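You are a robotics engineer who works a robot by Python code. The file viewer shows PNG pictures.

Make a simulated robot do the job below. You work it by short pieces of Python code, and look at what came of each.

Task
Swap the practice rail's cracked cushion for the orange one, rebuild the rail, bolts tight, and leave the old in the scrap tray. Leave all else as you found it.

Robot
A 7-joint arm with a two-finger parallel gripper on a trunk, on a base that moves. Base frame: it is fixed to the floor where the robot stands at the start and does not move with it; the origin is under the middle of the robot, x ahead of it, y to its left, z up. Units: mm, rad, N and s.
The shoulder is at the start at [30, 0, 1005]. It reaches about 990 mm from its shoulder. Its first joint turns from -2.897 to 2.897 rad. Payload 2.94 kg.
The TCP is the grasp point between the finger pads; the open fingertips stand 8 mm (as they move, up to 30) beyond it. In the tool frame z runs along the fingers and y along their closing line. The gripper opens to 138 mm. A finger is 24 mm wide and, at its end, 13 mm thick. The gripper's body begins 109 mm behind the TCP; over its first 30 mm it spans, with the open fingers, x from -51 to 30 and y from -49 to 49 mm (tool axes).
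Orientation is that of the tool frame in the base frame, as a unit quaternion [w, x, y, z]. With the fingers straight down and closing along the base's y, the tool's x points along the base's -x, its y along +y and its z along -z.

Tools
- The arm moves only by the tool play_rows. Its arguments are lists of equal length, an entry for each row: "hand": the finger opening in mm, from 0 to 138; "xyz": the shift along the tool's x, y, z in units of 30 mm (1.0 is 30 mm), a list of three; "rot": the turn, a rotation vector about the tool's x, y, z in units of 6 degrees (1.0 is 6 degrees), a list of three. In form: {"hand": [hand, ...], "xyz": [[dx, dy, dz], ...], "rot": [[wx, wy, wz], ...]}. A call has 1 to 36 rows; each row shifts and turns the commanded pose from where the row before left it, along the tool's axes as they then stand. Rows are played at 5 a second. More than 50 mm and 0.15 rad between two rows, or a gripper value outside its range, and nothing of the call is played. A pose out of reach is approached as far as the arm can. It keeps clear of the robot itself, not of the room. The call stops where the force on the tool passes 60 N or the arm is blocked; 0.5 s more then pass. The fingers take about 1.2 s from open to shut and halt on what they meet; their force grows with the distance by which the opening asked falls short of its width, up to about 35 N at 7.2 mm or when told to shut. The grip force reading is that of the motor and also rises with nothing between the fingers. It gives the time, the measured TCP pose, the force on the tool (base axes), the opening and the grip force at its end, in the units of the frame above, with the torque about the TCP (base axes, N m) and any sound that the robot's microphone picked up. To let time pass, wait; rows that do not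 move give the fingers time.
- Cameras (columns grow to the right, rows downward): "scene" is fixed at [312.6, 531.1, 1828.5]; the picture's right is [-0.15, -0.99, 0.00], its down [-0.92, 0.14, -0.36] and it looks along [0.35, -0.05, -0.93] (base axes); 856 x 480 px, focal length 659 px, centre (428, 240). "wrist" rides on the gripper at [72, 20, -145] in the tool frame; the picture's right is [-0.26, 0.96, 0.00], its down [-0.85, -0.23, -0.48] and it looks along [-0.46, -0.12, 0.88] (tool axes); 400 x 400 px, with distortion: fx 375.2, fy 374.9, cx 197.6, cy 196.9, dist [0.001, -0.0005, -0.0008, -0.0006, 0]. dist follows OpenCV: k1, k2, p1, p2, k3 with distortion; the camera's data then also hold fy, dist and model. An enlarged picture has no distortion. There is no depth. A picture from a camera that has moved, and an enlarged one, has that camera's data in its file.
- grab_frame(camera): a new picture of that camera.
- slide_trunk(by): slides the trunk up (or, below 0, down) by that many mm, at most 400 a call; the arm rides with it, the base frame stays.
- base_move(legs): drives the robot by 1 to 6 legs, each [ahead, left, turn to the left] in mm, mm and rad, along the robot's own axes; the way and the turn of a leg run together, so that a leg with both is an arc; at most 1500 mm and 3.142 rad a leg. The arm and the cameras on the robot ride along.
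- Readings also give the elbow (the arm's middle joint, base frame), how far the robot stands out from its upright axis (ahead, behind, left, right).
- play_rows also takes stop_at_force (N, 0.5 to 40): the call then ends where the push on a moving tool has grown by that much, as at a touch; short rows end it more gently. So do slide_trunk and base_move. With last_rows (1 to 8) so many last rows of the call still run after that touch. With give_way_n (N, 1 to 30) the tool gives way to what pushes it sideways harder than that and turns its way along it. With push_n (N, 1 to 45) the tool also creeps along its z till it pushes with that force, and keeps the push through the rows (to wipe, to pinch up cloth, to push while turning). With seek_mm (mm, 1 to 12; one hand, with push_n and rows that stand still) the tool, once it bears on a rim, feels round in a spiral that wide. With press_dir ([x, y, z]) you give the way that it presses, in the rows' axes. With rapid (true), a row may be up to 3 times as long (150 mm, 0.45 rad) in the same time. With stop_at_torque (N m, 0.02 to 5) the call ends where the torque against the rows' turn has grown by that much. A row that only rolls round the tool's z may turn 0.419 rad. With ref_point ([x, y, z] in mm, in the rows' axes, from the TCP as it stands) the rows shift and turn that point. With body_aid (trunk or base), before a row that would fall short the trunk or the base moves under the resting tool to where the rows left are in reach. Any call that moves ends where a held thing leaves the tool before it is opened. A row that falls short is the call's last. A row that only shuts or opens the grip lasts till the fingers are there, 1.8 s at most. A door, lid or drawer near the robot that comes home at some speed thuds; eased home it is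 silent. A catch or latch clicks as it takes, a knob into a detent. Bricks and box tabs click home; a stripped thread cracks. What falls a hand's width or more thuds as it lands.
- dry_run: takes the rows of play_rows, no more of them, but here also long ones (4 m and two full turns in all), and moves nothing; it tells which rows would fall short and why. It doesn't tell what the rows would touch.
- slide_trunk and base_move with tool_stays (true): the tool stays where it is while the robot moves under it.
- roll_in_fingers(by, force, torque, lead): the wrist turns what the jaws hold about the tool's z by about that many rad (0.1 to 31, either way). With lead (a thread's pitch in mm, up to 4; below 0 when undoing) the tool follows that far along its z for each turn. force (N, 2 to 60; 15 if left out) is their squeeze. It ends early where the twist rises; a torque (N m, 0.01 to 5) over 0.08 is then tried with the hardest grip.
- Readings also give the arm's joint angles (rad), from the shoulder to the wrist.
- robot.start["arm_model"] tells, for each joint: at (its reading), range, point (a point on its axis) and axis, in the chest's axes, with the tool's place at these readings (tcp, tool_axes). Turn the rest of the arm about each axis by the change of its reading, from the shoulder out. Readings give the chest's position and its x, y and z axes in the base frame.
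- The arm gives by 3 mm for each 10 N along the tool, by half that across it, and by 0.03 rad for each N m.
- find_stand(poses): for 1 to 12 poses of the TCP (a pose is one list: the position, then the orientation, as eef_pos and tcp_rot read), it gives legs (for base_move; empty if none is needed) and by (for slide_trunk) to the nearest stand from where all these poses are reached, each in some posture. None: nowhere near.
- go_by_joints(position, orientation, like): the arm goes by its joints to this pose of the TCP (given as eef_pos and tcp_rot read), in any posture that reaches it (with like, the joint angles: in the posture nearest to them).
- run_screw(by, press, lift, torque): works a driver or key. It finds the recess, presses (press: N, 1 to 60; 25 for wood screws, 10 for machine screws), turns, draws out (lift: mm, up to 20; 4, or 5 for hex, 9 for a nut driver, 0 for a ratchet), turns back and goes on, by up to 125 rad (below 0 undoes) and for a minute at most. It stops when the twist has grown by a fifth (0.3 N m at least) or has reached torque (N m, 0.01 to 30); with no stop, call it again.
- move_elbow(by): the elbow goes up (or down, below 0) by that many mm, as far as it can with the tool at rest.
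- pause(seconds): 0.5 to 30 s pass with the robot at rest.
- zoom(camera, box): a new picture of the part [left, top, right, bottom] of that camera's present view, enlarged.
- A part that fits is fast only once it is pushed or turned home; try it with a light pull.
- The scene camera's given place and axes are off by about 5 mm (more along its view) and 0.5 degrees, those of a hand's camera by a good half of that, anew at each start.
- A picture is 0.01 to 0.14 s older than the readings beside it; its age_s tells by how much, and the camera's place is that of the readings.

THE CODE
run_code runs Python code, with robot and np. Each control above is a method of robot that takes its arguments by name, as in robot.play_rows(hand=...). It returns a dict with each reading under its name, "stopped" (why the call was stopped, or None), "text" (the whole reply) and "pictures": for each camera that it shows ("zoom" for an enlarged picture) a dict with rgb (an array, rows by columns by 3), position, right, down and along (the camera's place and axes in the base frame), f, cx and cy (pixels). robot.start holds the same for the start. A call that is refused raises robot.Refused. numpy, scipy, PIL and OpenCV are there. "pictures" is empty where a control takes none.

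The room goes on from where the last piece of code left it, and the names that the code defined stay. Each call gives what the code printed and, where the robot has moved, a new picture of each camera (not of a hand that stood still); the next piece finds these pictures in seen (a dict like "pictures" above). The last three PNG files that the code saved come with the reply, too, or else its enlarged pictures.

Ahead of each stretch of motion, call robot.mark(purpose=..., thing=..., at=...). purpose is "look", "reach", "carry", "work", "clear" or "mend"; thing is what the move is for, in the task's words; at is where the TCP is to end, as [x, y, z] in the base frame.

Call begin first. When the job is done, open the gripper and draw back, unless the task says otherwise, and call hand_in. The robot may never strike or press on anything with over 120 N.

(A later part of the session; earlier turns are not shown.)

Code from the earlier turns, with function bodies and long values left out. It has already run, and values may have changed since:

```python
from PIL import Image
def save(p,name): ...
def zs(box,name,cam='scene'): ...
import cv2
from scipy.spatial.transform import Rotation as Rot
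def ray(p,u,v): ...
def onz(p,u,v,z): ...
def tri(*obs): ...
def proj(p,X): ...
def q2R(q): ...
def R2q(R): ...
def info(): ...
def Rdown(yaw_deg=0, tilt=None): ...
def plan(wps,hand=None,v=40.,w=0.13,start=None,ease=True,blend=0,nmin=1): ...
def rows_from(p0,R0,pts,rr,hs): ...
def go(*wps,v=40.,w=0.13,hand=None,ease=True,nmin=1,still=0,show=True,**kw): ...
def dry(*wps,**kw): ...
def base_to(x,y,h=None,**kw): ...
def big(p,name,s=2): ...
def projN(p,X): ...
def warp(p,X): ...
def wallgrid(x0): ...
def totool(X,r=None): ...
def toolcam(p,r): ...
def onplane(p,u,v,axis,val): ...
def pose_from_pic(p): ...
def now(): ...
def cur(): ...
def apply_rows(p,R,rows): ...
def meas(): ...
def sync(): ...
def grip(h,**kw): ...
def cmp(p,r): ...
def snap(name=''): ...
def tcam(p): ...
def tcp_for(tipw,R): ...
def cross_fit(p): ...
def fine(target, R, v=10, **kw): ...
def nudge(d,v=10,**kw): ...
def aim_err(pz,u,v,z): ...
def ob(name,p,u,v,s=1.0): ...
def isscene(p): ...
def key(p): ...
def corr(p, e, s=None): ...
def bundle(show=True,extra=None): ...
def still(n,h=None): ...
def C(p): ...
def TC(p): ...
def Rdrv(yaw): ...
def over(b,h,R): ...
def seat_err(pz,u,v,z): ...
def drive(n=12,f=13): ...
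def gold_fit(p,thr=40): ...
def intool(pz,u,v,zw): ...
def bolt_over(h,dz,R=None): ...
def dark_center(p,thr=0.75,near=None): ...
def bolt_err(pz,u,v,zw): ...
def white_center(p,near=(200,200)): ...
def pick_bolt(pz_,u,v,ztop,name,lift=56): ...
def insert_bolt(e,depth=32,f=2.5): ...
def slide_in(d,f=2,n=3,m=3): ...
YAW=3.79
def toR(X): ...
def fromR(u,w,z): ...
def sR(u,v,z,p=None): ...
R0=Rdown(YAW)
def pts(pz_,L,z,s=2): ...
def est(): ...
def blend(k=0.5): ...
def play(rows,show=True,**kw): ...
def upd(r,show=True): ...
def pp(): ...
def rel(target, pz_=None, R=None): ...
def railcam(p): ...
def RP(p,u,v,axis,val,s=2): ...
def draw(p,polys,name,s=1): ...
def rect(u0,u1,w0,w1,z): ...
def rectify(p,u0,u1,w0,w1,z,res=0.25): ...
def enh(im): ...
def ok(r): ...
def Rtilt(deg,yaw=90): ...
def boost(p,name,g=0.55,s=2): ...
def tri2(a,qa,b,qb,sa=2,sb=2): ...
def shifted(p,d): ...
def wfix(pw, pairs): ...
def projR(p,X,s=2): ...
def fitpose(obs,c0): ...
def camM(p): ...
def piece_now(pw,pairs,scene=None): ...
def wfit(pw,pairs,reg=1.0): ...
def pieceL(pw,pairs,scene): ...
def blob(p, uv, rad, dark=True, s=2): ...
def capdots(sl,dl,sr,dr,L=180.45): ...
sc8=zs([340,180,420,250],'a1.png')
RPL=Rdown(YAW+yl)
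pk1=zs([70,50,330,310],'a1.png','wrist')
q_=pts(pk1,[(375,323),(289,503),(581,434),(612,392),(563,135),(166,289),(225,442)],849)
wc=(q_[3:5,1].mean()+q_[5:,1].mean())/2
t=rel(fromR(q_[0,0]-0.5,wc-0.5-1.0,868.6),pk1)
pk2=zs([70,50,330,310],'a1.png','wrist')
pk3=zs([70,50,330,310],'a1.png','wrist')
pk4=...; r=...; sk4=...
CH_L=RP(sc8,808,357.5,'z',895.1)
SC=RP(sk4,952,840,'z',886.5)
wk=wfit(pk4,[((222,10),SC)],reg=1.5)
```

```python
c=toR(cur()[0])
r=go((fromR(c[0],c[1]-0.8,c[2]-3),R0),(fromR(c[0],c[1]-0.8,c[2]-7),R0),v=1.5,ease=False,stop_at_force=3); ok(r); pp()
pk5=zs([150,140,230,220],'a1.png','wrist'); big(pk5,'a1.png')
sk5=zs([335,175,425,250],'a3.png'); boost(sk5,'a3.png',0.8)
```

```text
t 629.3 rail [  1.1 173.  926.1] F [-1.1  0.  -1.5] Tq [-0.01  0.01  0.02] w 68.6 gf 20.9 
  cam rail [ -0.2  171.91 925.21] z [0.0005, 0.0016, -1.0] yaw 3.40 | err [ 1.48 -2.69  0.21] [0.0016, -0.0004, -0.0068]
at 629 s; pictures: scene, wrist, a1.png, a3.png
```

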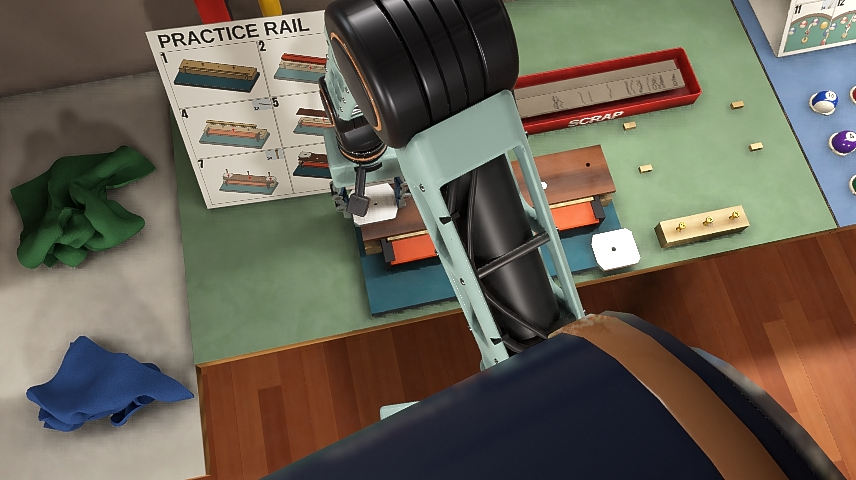

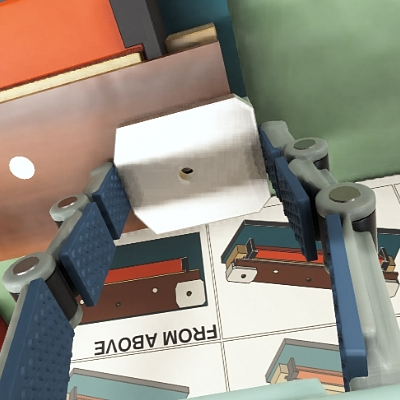

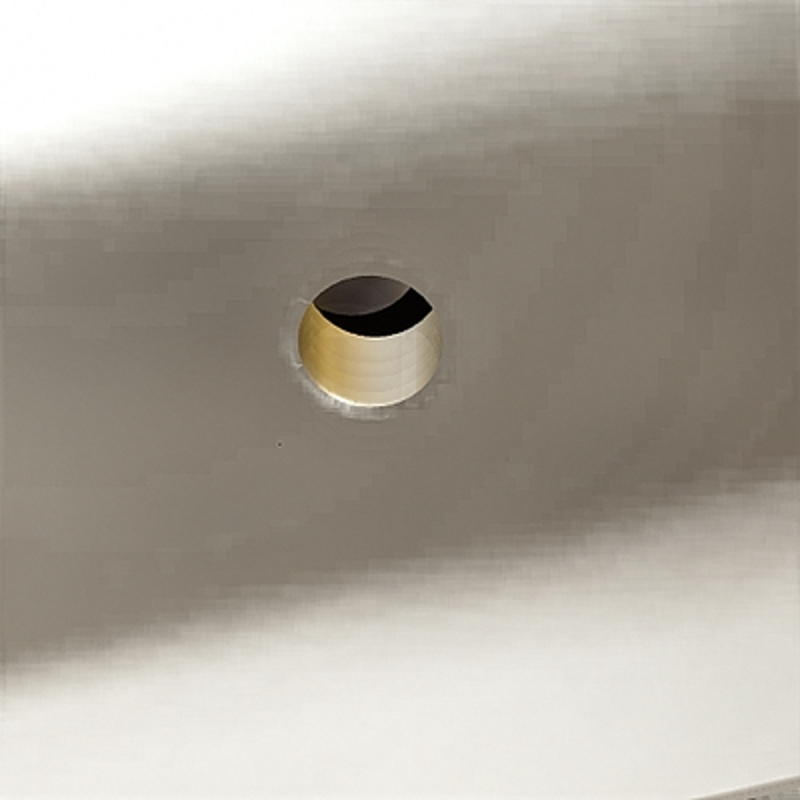

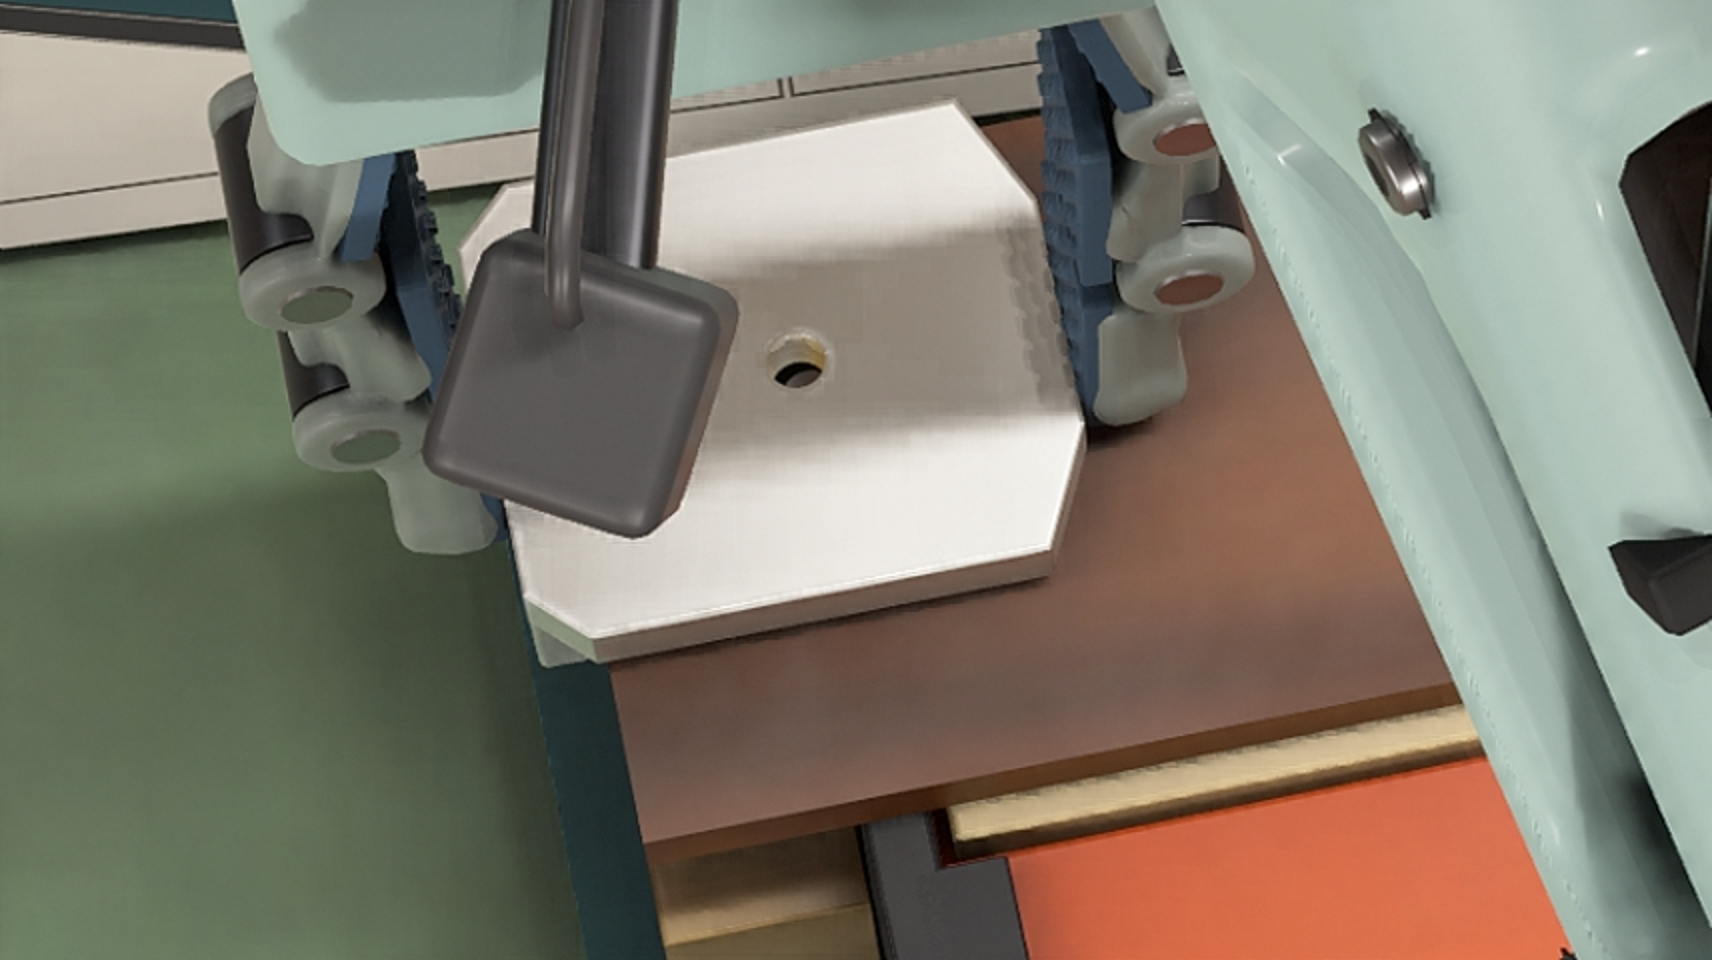

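```python
print(RP(sk5,798,358.5,'z',905.6))
c=toR(cur()[0])
r=go((fromR(c[0]-0.6,c[1]-0.4,c[2]-3.2),R0),v=1.0,ease=False,stop_at_force=2.5); ok(r); pp()
pk6=zs([150,140,230,220],'a1.png','wrist'); big(pk6,'a1.png')
sk6=zs([360,190,400,220],'a3.png'); boost(sk6,'a3.png',0.8)
def mark(p,name,X,r=3.5,g=0.8):
    im=(255*(p['rgb']/255.)**g).astype(np.uint8); im=cv2.resize(im,None,fx=2,fy=2,interpolation=cv2.INTER_CUBIC)
    P_=np.array([projR(p,np.array(X)+[r*np.cos(a),r*np.sin(a),0]) for a in np.linspace(0,2*np.pi,40)])+0.5
    cv2.polylines(im,[np.round(P_*16).astype(np.int32)],True,(255,0,255),1,cv2.LINE_AA,4); Image.fromarray(im).save(name)
mark(sk6,'a3.png',(0.15,169.9,903.2))
```

```text
[  0.89 170.53 905.6 ]
t 630.8 rail [  1.  173.  922.4] F [-0.9 -0.7 -0.2] Tq [-0.01  0.   -0.01] w 68.6 gf 20.6 stopped in row 4: the force on the tool changed by as much as was asked
!!! stopped in row 4: the force on the tool changed by as much as was asked; the commanded pose now lies on the row's line, as far along as the tool got
  cam rail [ -0.67 171.62 923.17] z [-0.0, 0.0016, -1.0] yaw 3.46 | err [ 1.41 -2.74  0.26] [0.0016, 0.0, -0.0058]
at 631 s; pictures: scene, wrist, a1.png, a3.png
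```

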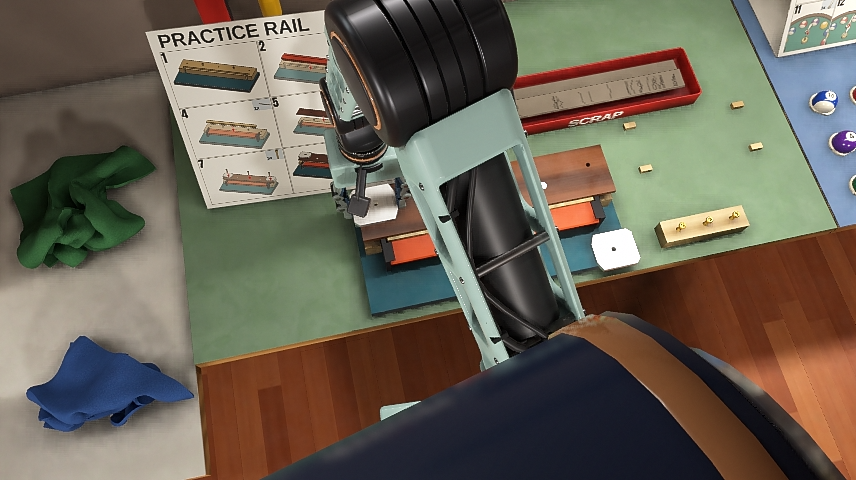

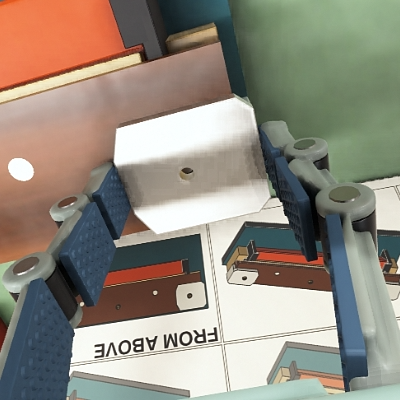

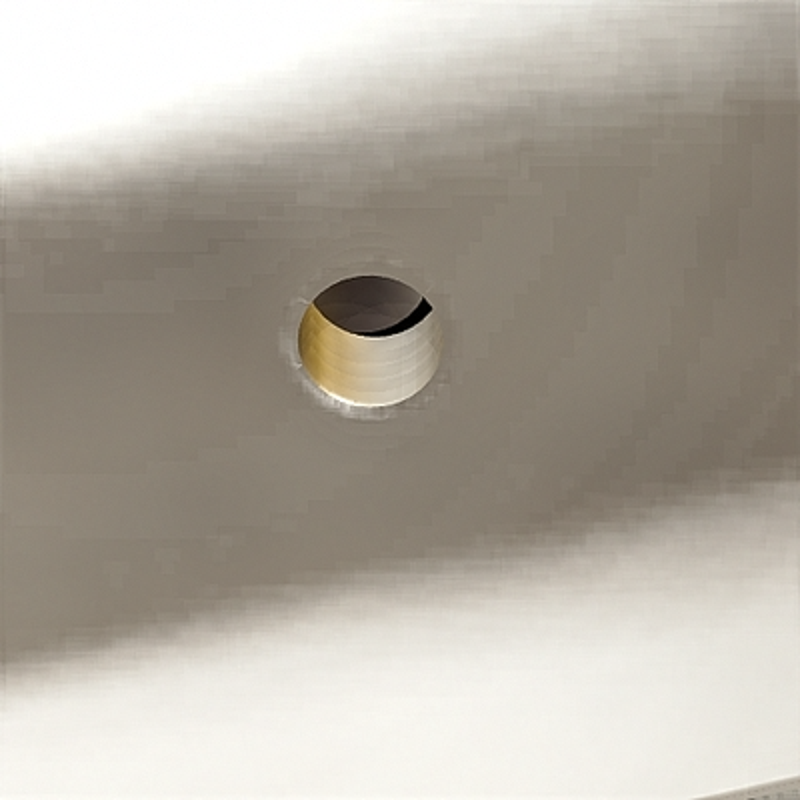

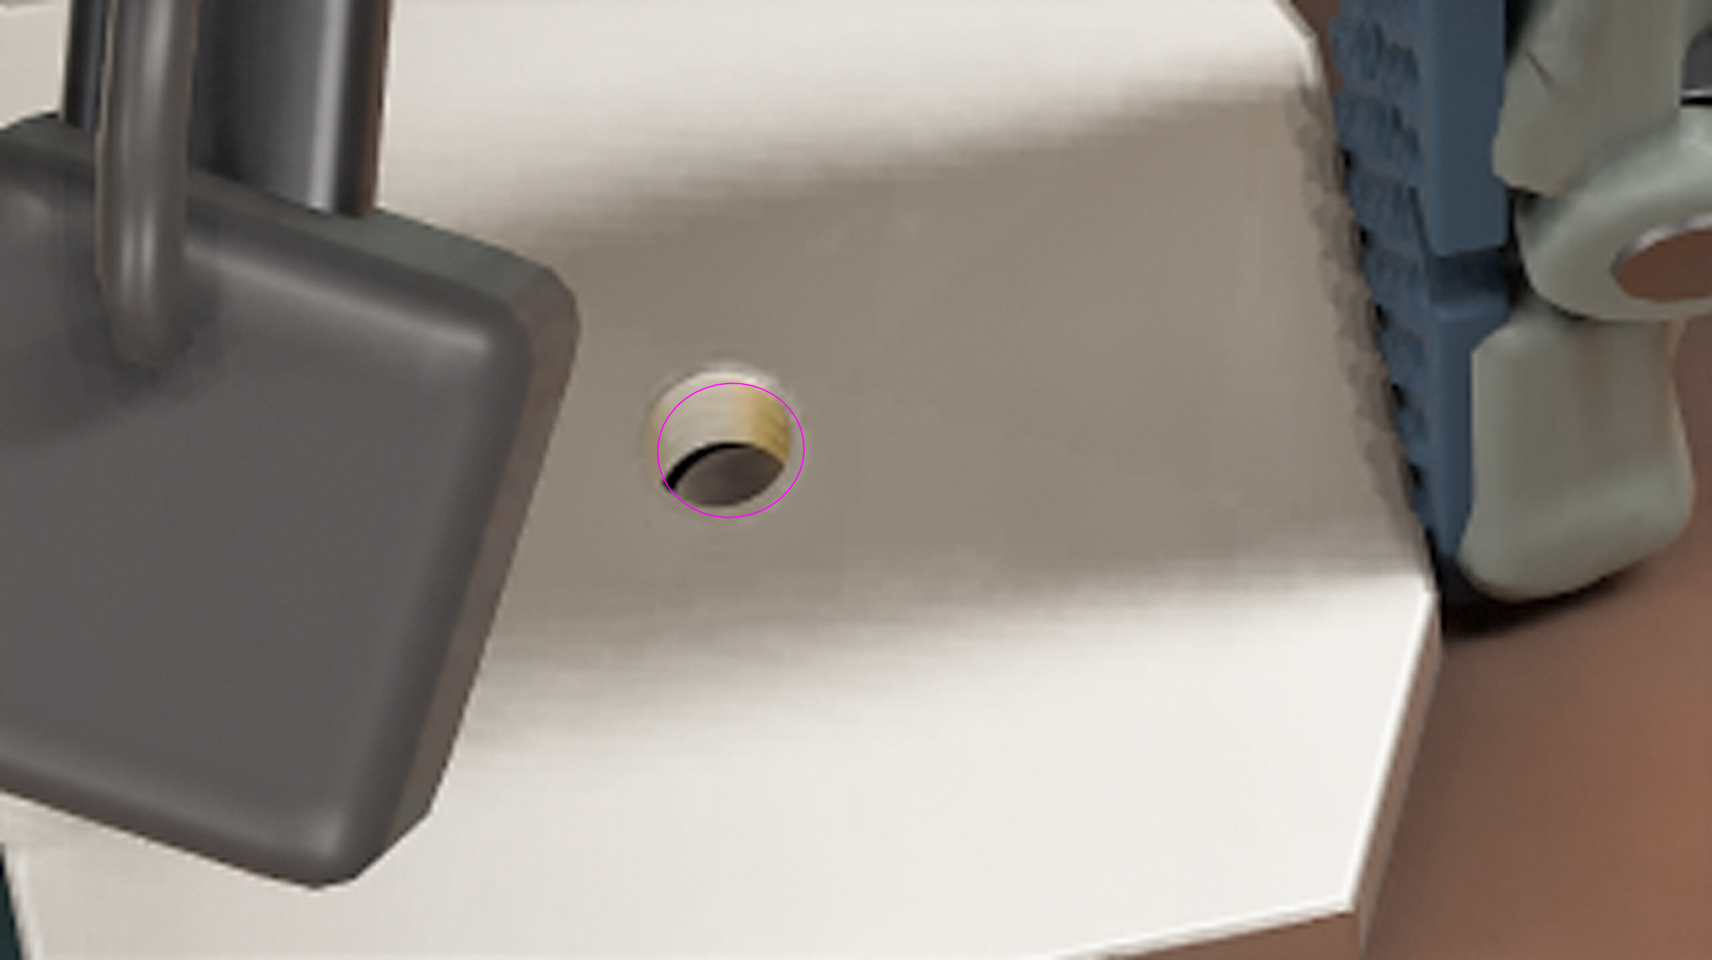

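```python
c=toR(cur()[0])
r=go((fromR(c[0]-0.45,c[1]-0.55,c[2]),R0),v=1.0,ease=False,still=1); ok(r)
pk6=zs([150,140,230,220],'a1.png','wrist'); big(pk6,'a1.png')
sk6=zs([360,190,400,220],'a3.png'); mark(sk6,'a3.png',(0.15,169.9,903.2))
```

```text
t 631.4 rail [  0.5 171.1 923.5] F [-0.5  0.  -0.4] Tq [0.02 0.01 0.03] w 68.6 gf 20.2
at 631 s; pictures: scene, wrist, a1.png, a3.png
```

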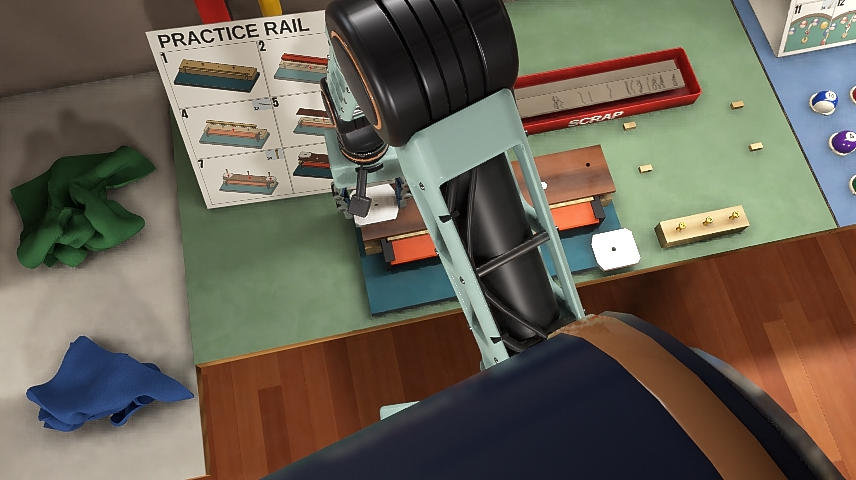

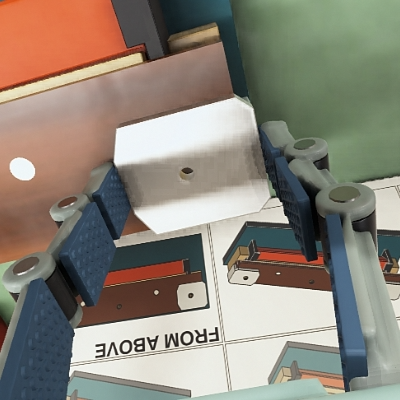

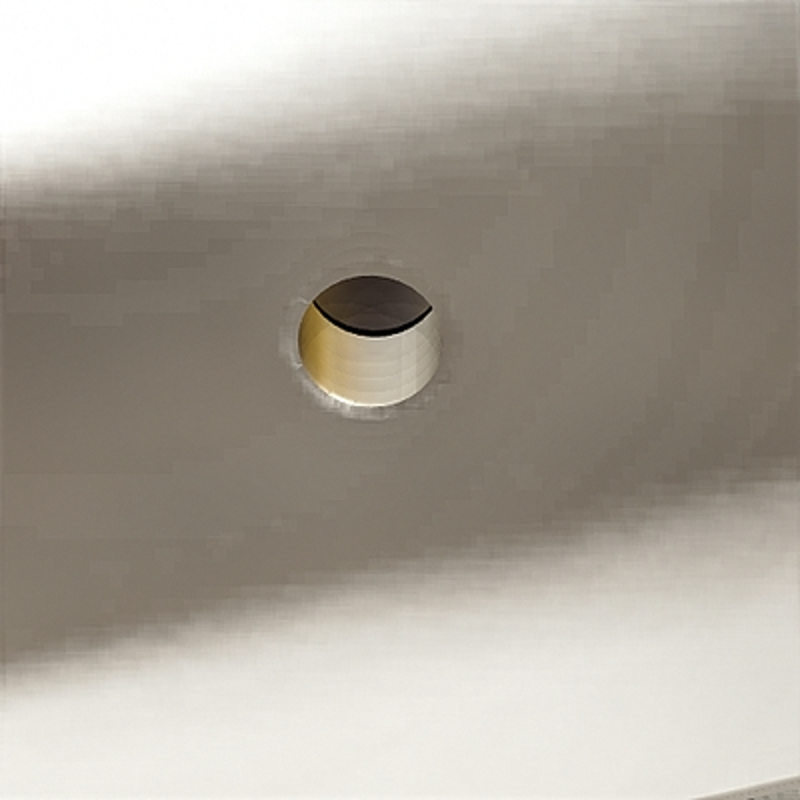

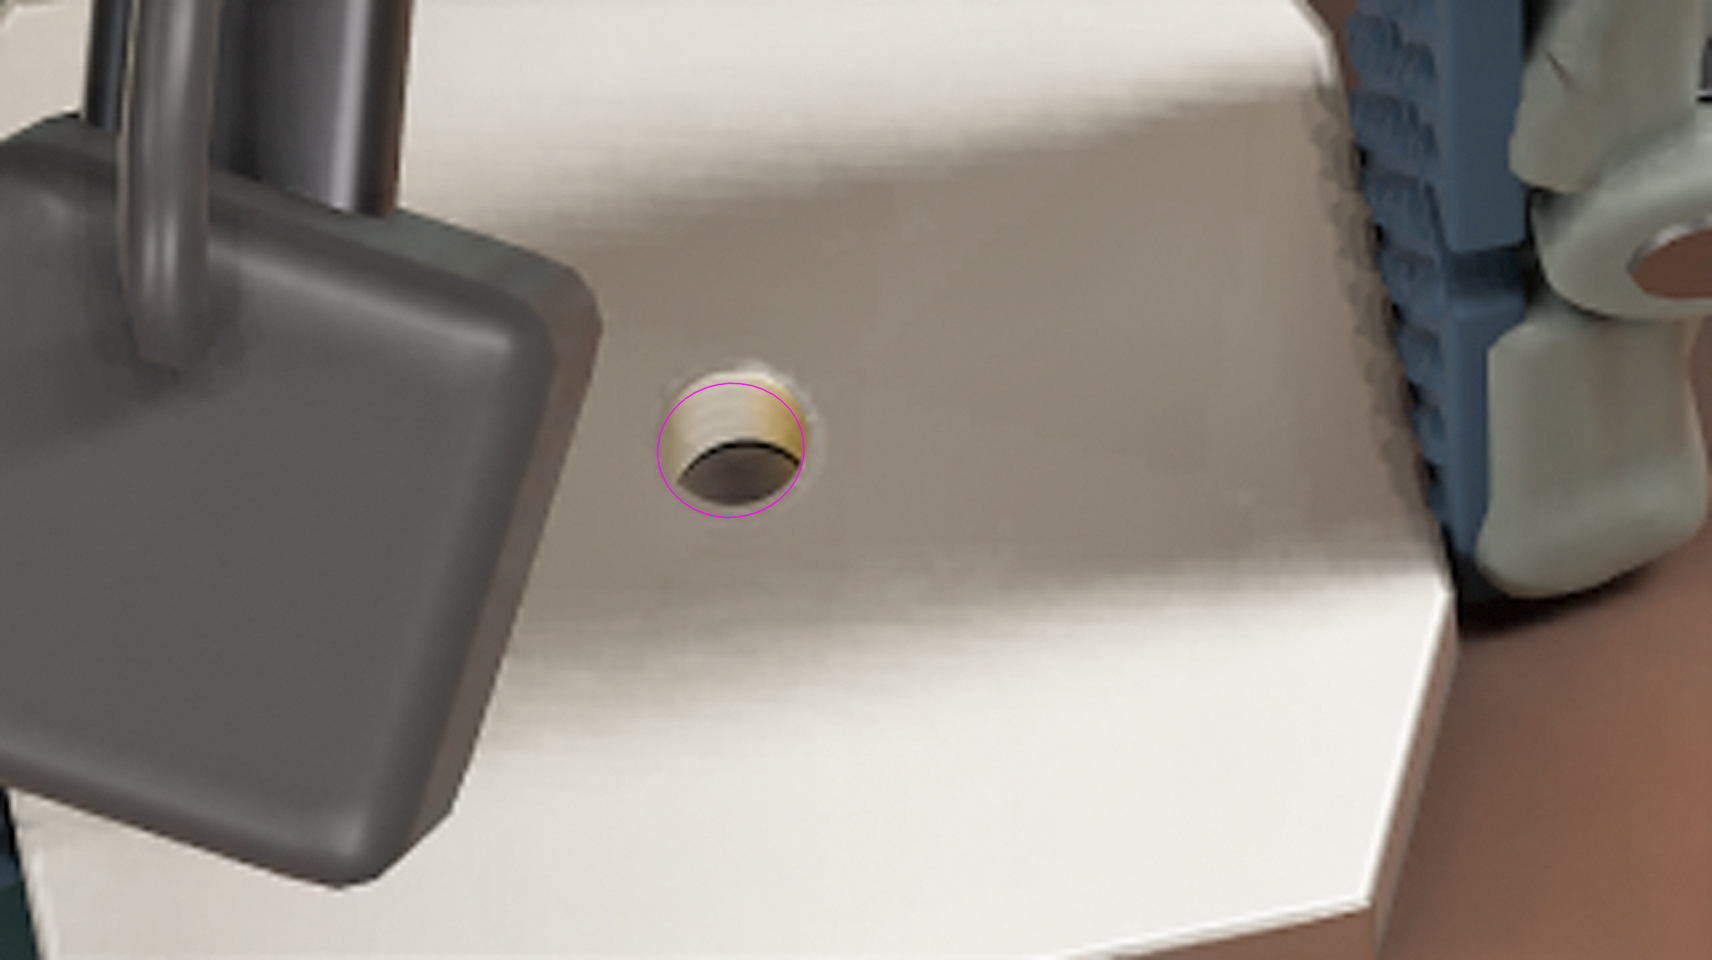

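```python
robot.mark(purpose='clear',thing='left corner plate',at=fromR(-1,173,940).tolist())
r=play(dict(hand=[68,72,76,79],xyz=[[0,0,0]]*4,rot=[[0,0,0]]*4)); ok(r)
pk7=zs([150,140,230,220],'a1.png','wrist'); big(pk7,'a1.png')
sk7=zs([360,190,400,220],'a3.png'); mark(sk7,'a3.png',(0.15,169.9,903.2))
sr0=zs([580,215,650,285],'a2.png'); boost(sr0,'a2.png',1.6)
```

```text
t 632.8 rail [  0.5 171.  923.5] F [ 0.8  0.4 -0.6] Tq [ 0.04  0.02 -0.02] w 78.4 gf 0.0 mean force: [-0.02, 0.03, -0.33]
at 633 s; pictures: scene, wrist, a1.png, a3.png, a2.png
```

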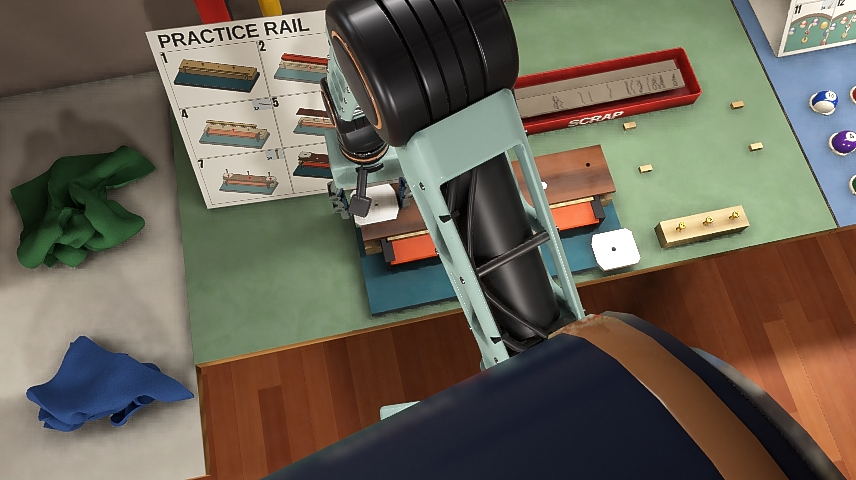

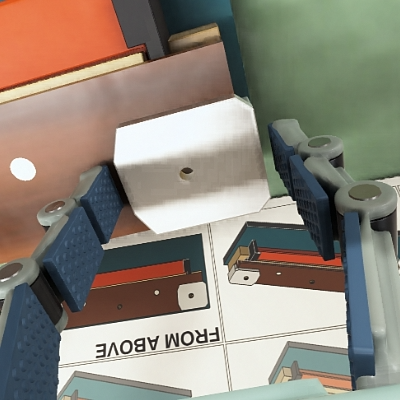

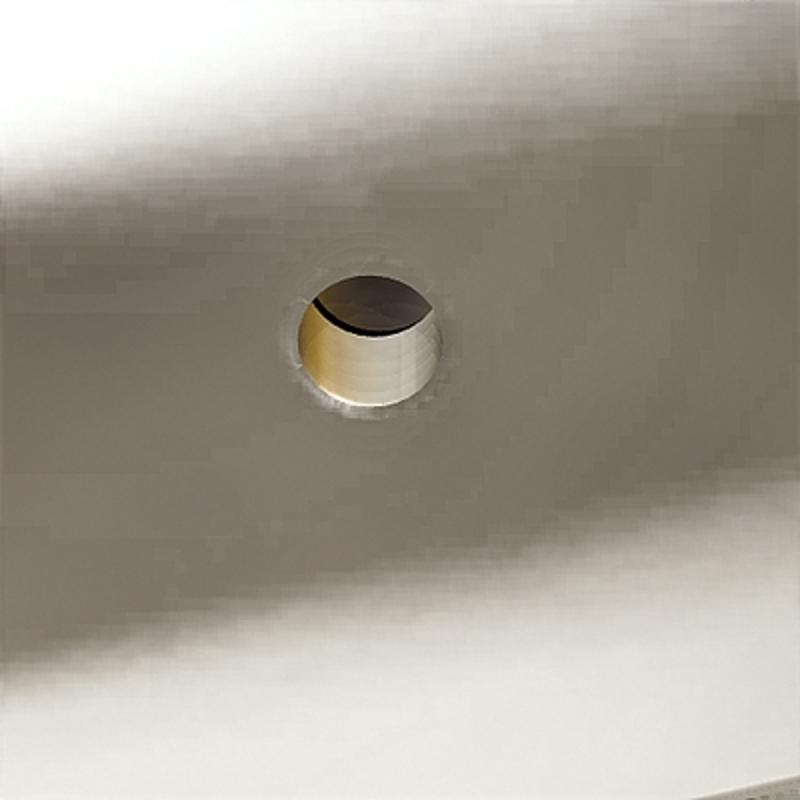

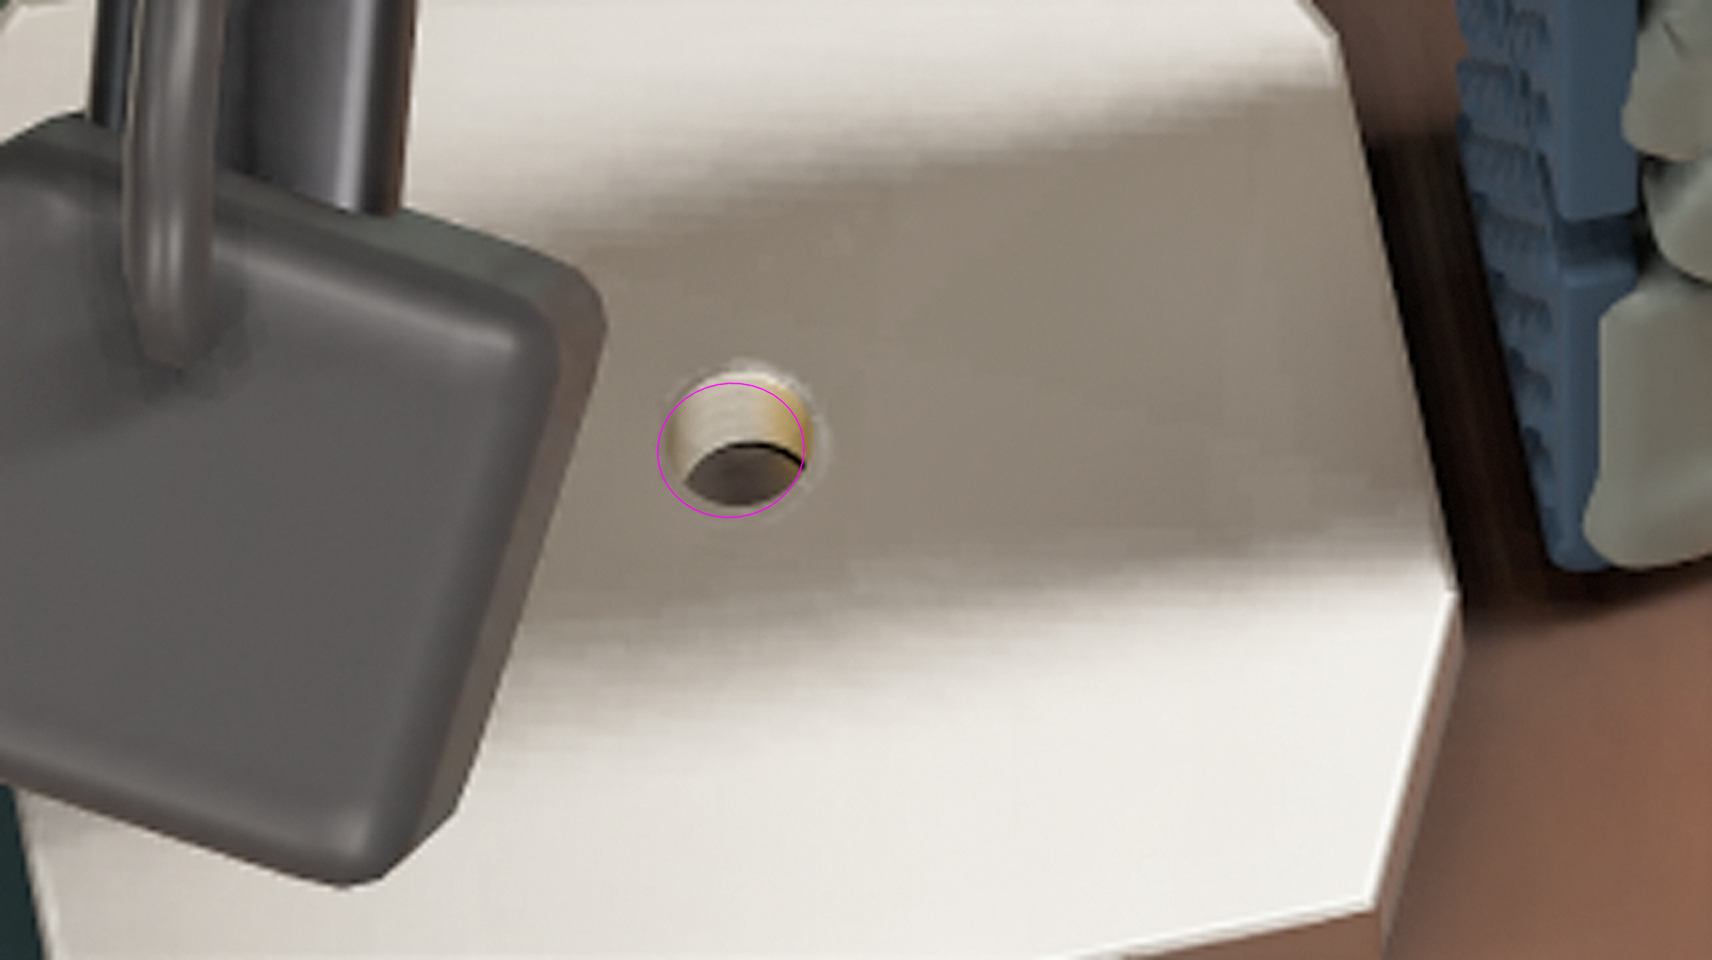

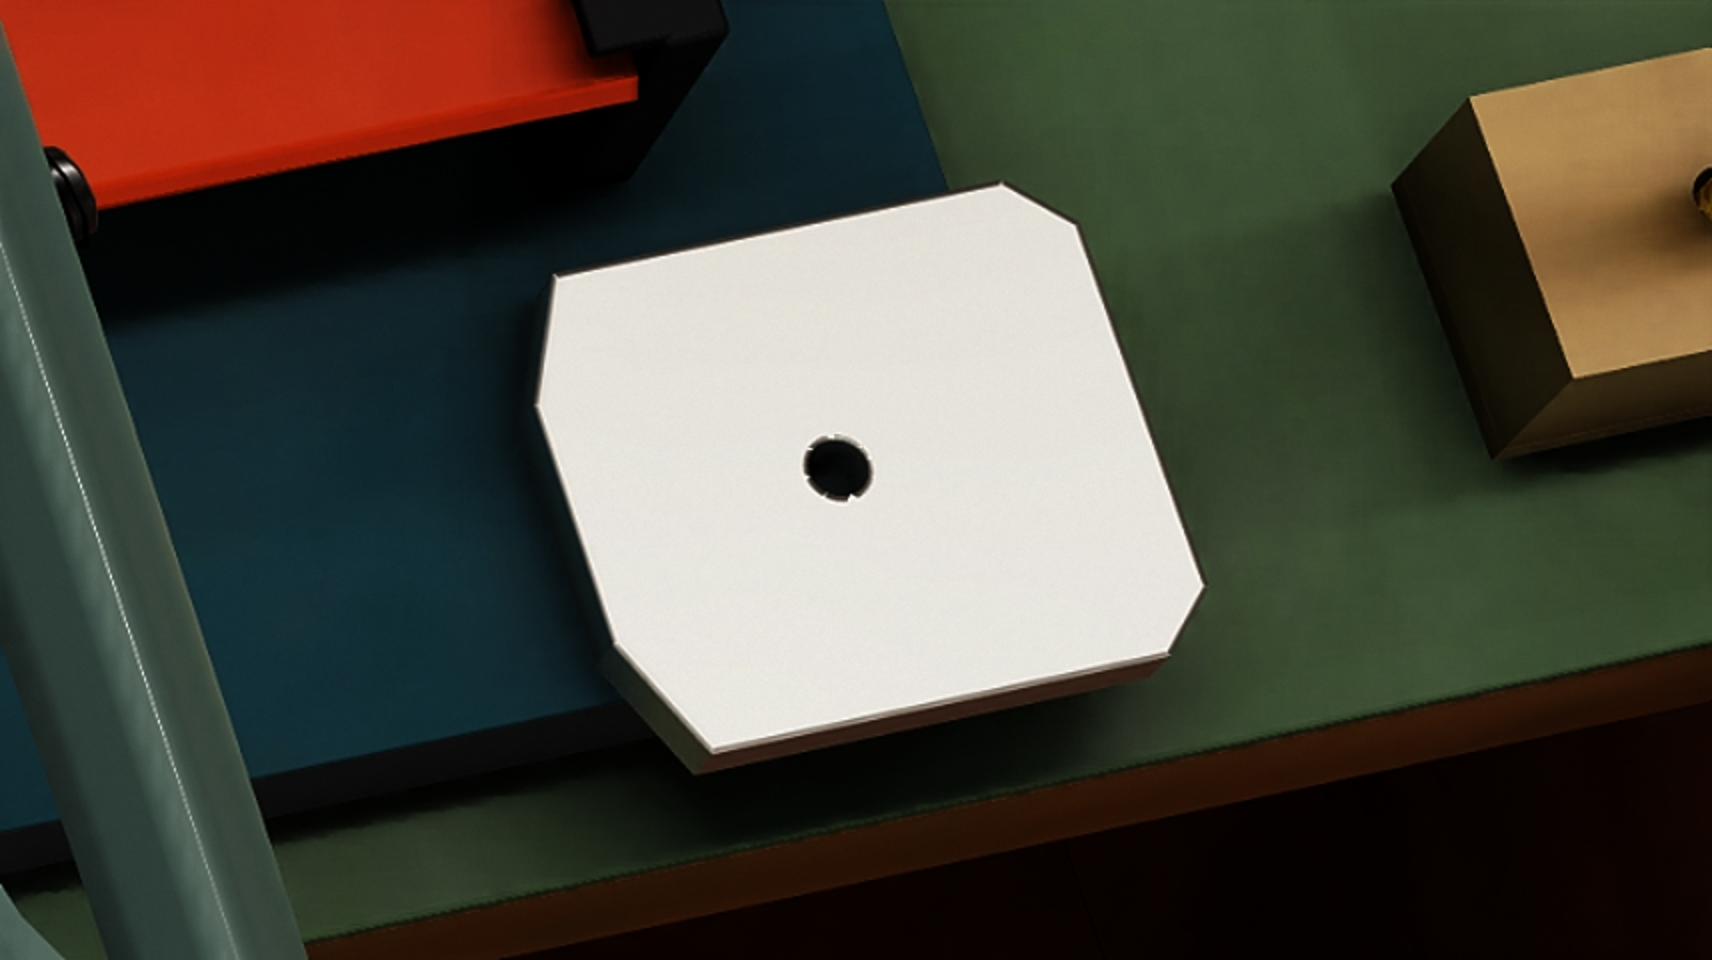

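```python
PH_L=RP(sk7,741,436,'z',903.2); print('left plate hole',PH_L)
q_=np.array([RP(sr0,*uv,'z',849) for uv in [(838,467),(553,273),(1003,181),(1079,223),(1207,586),(535,405),(613,644)]]); print(q_)
yr=np.degrees(np.arctan2(q_[2,0]-q_[1,0],q_[1,1]-q_[2,1])); wc=(q_[3:5,1].mean()+q_[5:,1].mean())/2; print(yr,wc)
RPR=Rdown(YAW+yr)
c=toR(cur()[0])
r=go((fromR(c[0],c[1],c[2]+16),R0,80),v=9)
if ok(r):
    robot.mark(purpose='reach',thing='right corner plate',at=fromR(q_[0,0],wc,868.5).tolist())
    r=go((fromR(-12,140,945),R0,80),(fromR(q_[0,0]+5,wc+18,925),RPR,80),(fromR(q_[0,0]-1,wc-0.5,905),RPR,80),(fromR(q_[0,0]-1,wc-0.5,888),RPR,80),v=36,still=1); ok(r); pp()
pk1=zs([70,50,330,310],'a1.png','wrist'); big(pk1,'a1.png')
sk8=zs([335,175,425,250],'a3.png'); boost(sk8,'a3.png',1.0)
```

```text
left plate hole [  0.66 169.28 903.2 ]
[[-131.04 -183.86  849.  ]
 [-101.12 -158.84  849.  ]
 [-101.17 -213.75  849.  ]
 [-108.07 -220.77  849.  ]
 [-153.87 -220.86  849.  ]
 [-116.35 -151.9   849.  ]
 [-146.19 -151.93  849.  ]]
-0.05517643093785751 -186.36443162792227
t 634.1 rail [ -0.8 171.6 938.8] F [ 0.6 -0.6  0.2] Tq [ 0.   -0.03  0.02] w 79.4 gf 0.0 
t 637.1 rail [-132.4 -189.7  889.1] F [ 0.2 -0.4  0.1] Tq [0.   0.02 0.  ] w 79.4 gf 0.1 
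  cam rail [-133.17 -189.99  887.34] z [0.0014, 0.0039, -1.0] yaw 3.45 | err [-0.92 -3.2  -0.66] [0.004, -0.0014, -0.005]
at 637 s; pictures: scene, wrist, a1.png, a3.png
```

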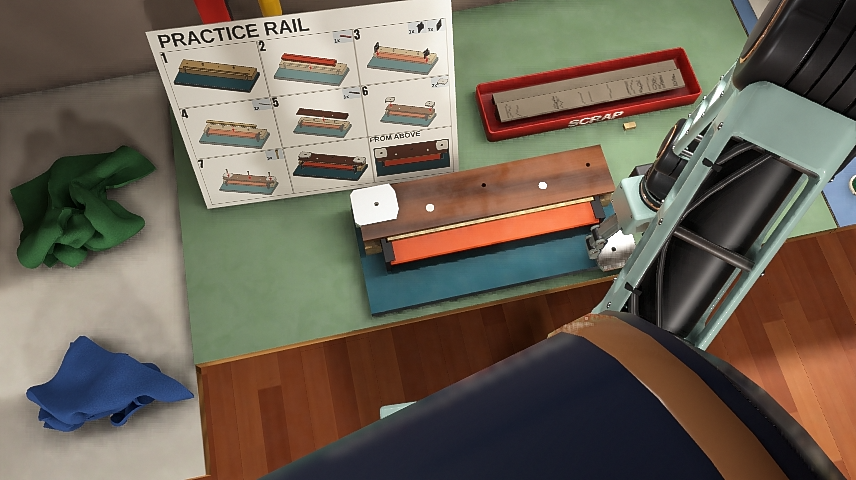

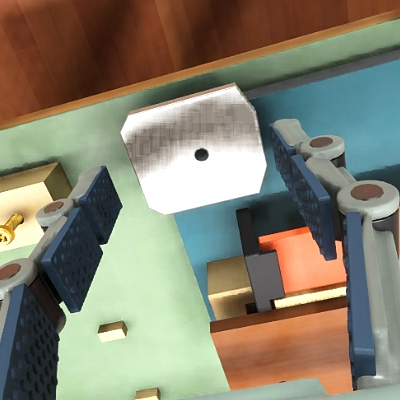

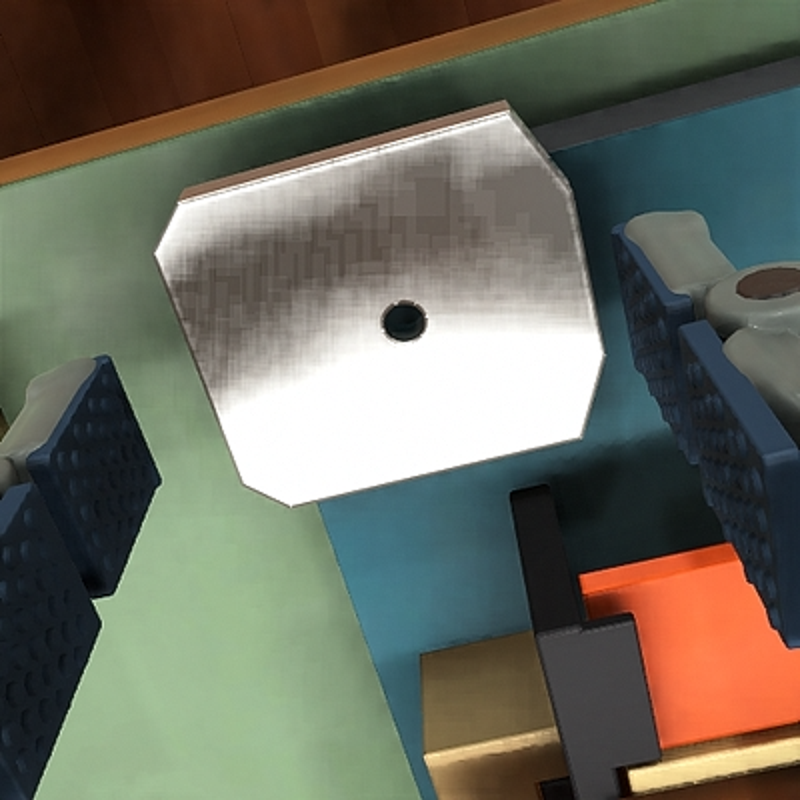

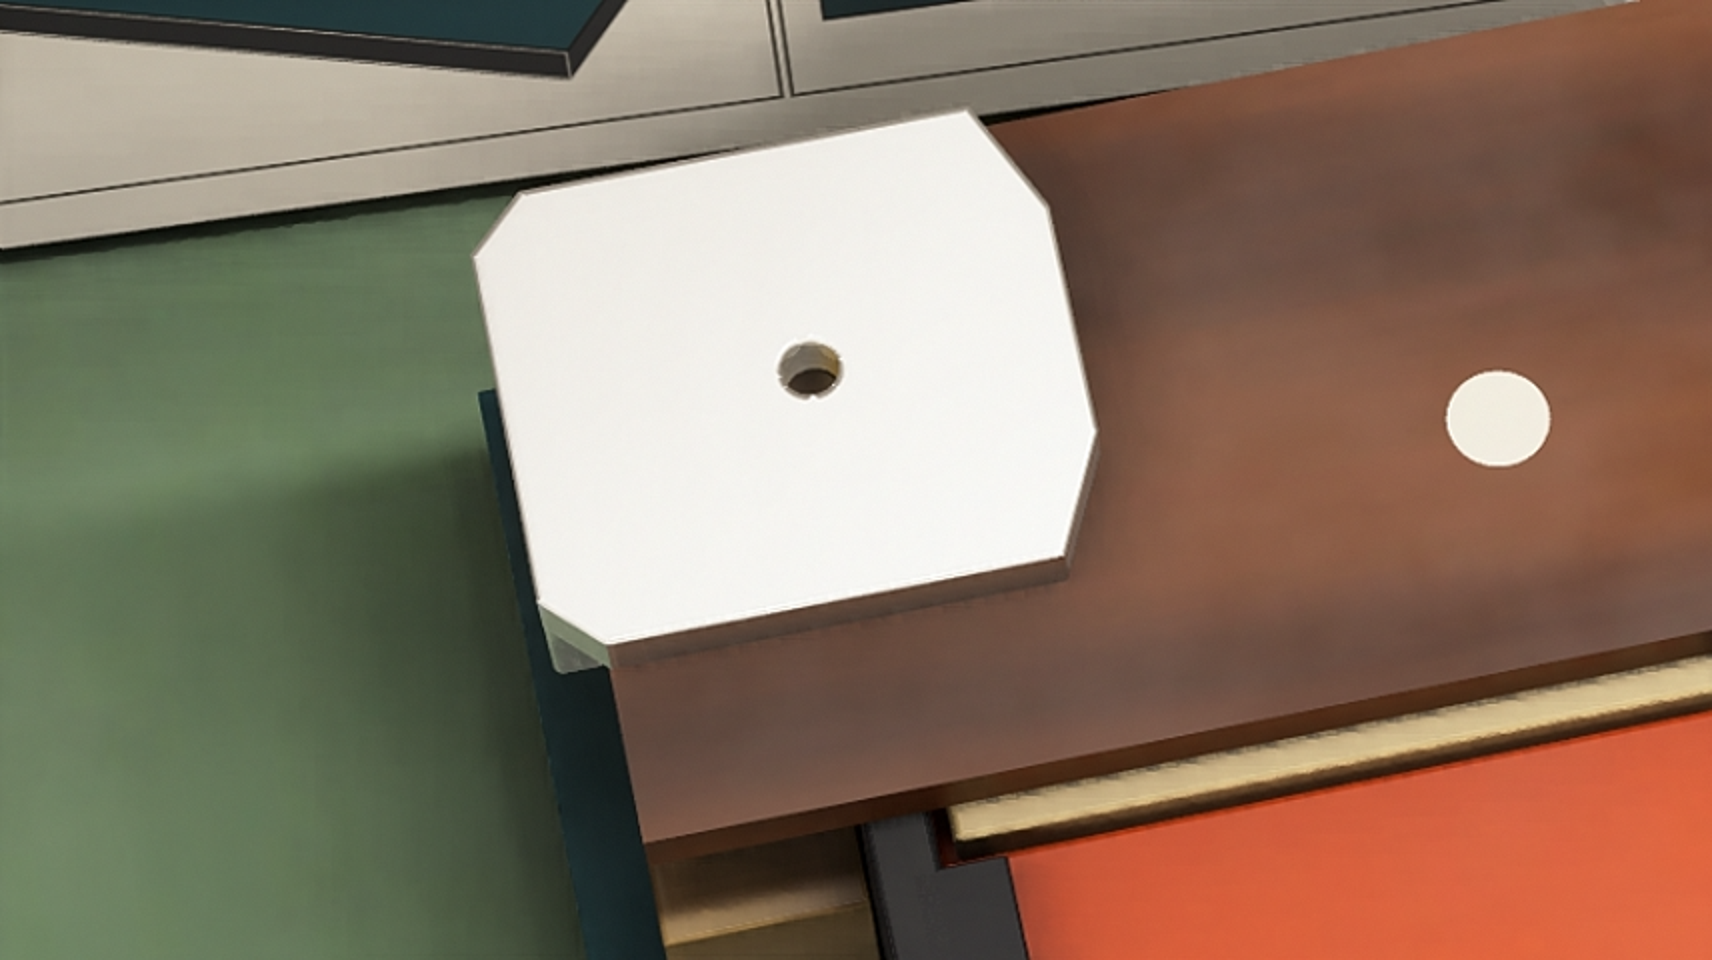

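```python
sh=zs([555,140,625,200],'a3.png'); boost(sh,'a3.png',0.7)
q_=pts(pk1,[(405,320),(289,507),(582,438),(606,355),(572,191),(153,255),(242,484)],849); print(q_)
wc=(q_[3:5,1].mean()+q_[5:,1].mean())/2; print('width',q_[3:5,1].mean()-q_[5:,1].mean(),'yaw',np.degrees(np.arctan2(q_[1,0]-q_[2,0],q_[2,1]-q_[1,1])))
t=rel(fromR(q_[0,0]-0.5,wc-0.5-0.8,868.4),pk1); print(toR(t))
RPR2=Rot.from_rotvec([0,0,np.radians(0.25)])*RPR
r=go((t+[0,0,10],RPR2,80),(t,RPR2,79),v=5,ease=False,stop_at_force=4); pp()
if ok(r):
    r=grip(63)
pk3=zs([70,50,330,310],'a1.png','wrist'); big(pk3,'a1.png')
```

```text
[[-132.44 -183.88  849.  ]
 [-102.18 -214.09  849.  ]
 [-102.23 -159.04  849.  ]
 [-117.12 -152.04  849.  ]
 [-146.91 -152.29  849.  ]
 [-154.42 -221.08  849.  ]
 [-109.13 -220.91  849.  ]]
width 68.82781440402587 yaw 0.05043158810429277
[-131.81 -184.75  869.06]
t 638.4 rail [-130.8 -187.9  868.8] F [-0.2  0.5  0.1] Tq [-0.04 -0.02  0.02] w 79.4 gf 0.0 
  cam rail [-132.13 -188.04  868.7 ] z [0.0004, 0.0019, -1.0] yaw 4.01 | err [-0.1  -3.3  -0.36] [0.0019, -0.0004, 0.0004]
t 639.6 rail [-130.8 -187.9  868.9] F [0.2 0.1 0.5] Tq [0.   0.   0.01] w 68.8 gf 21.2 mean force: [-0.02, 0.14, 0.07]
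at 640 s; pictures: scene, wrist, a3.png, a1.png
```

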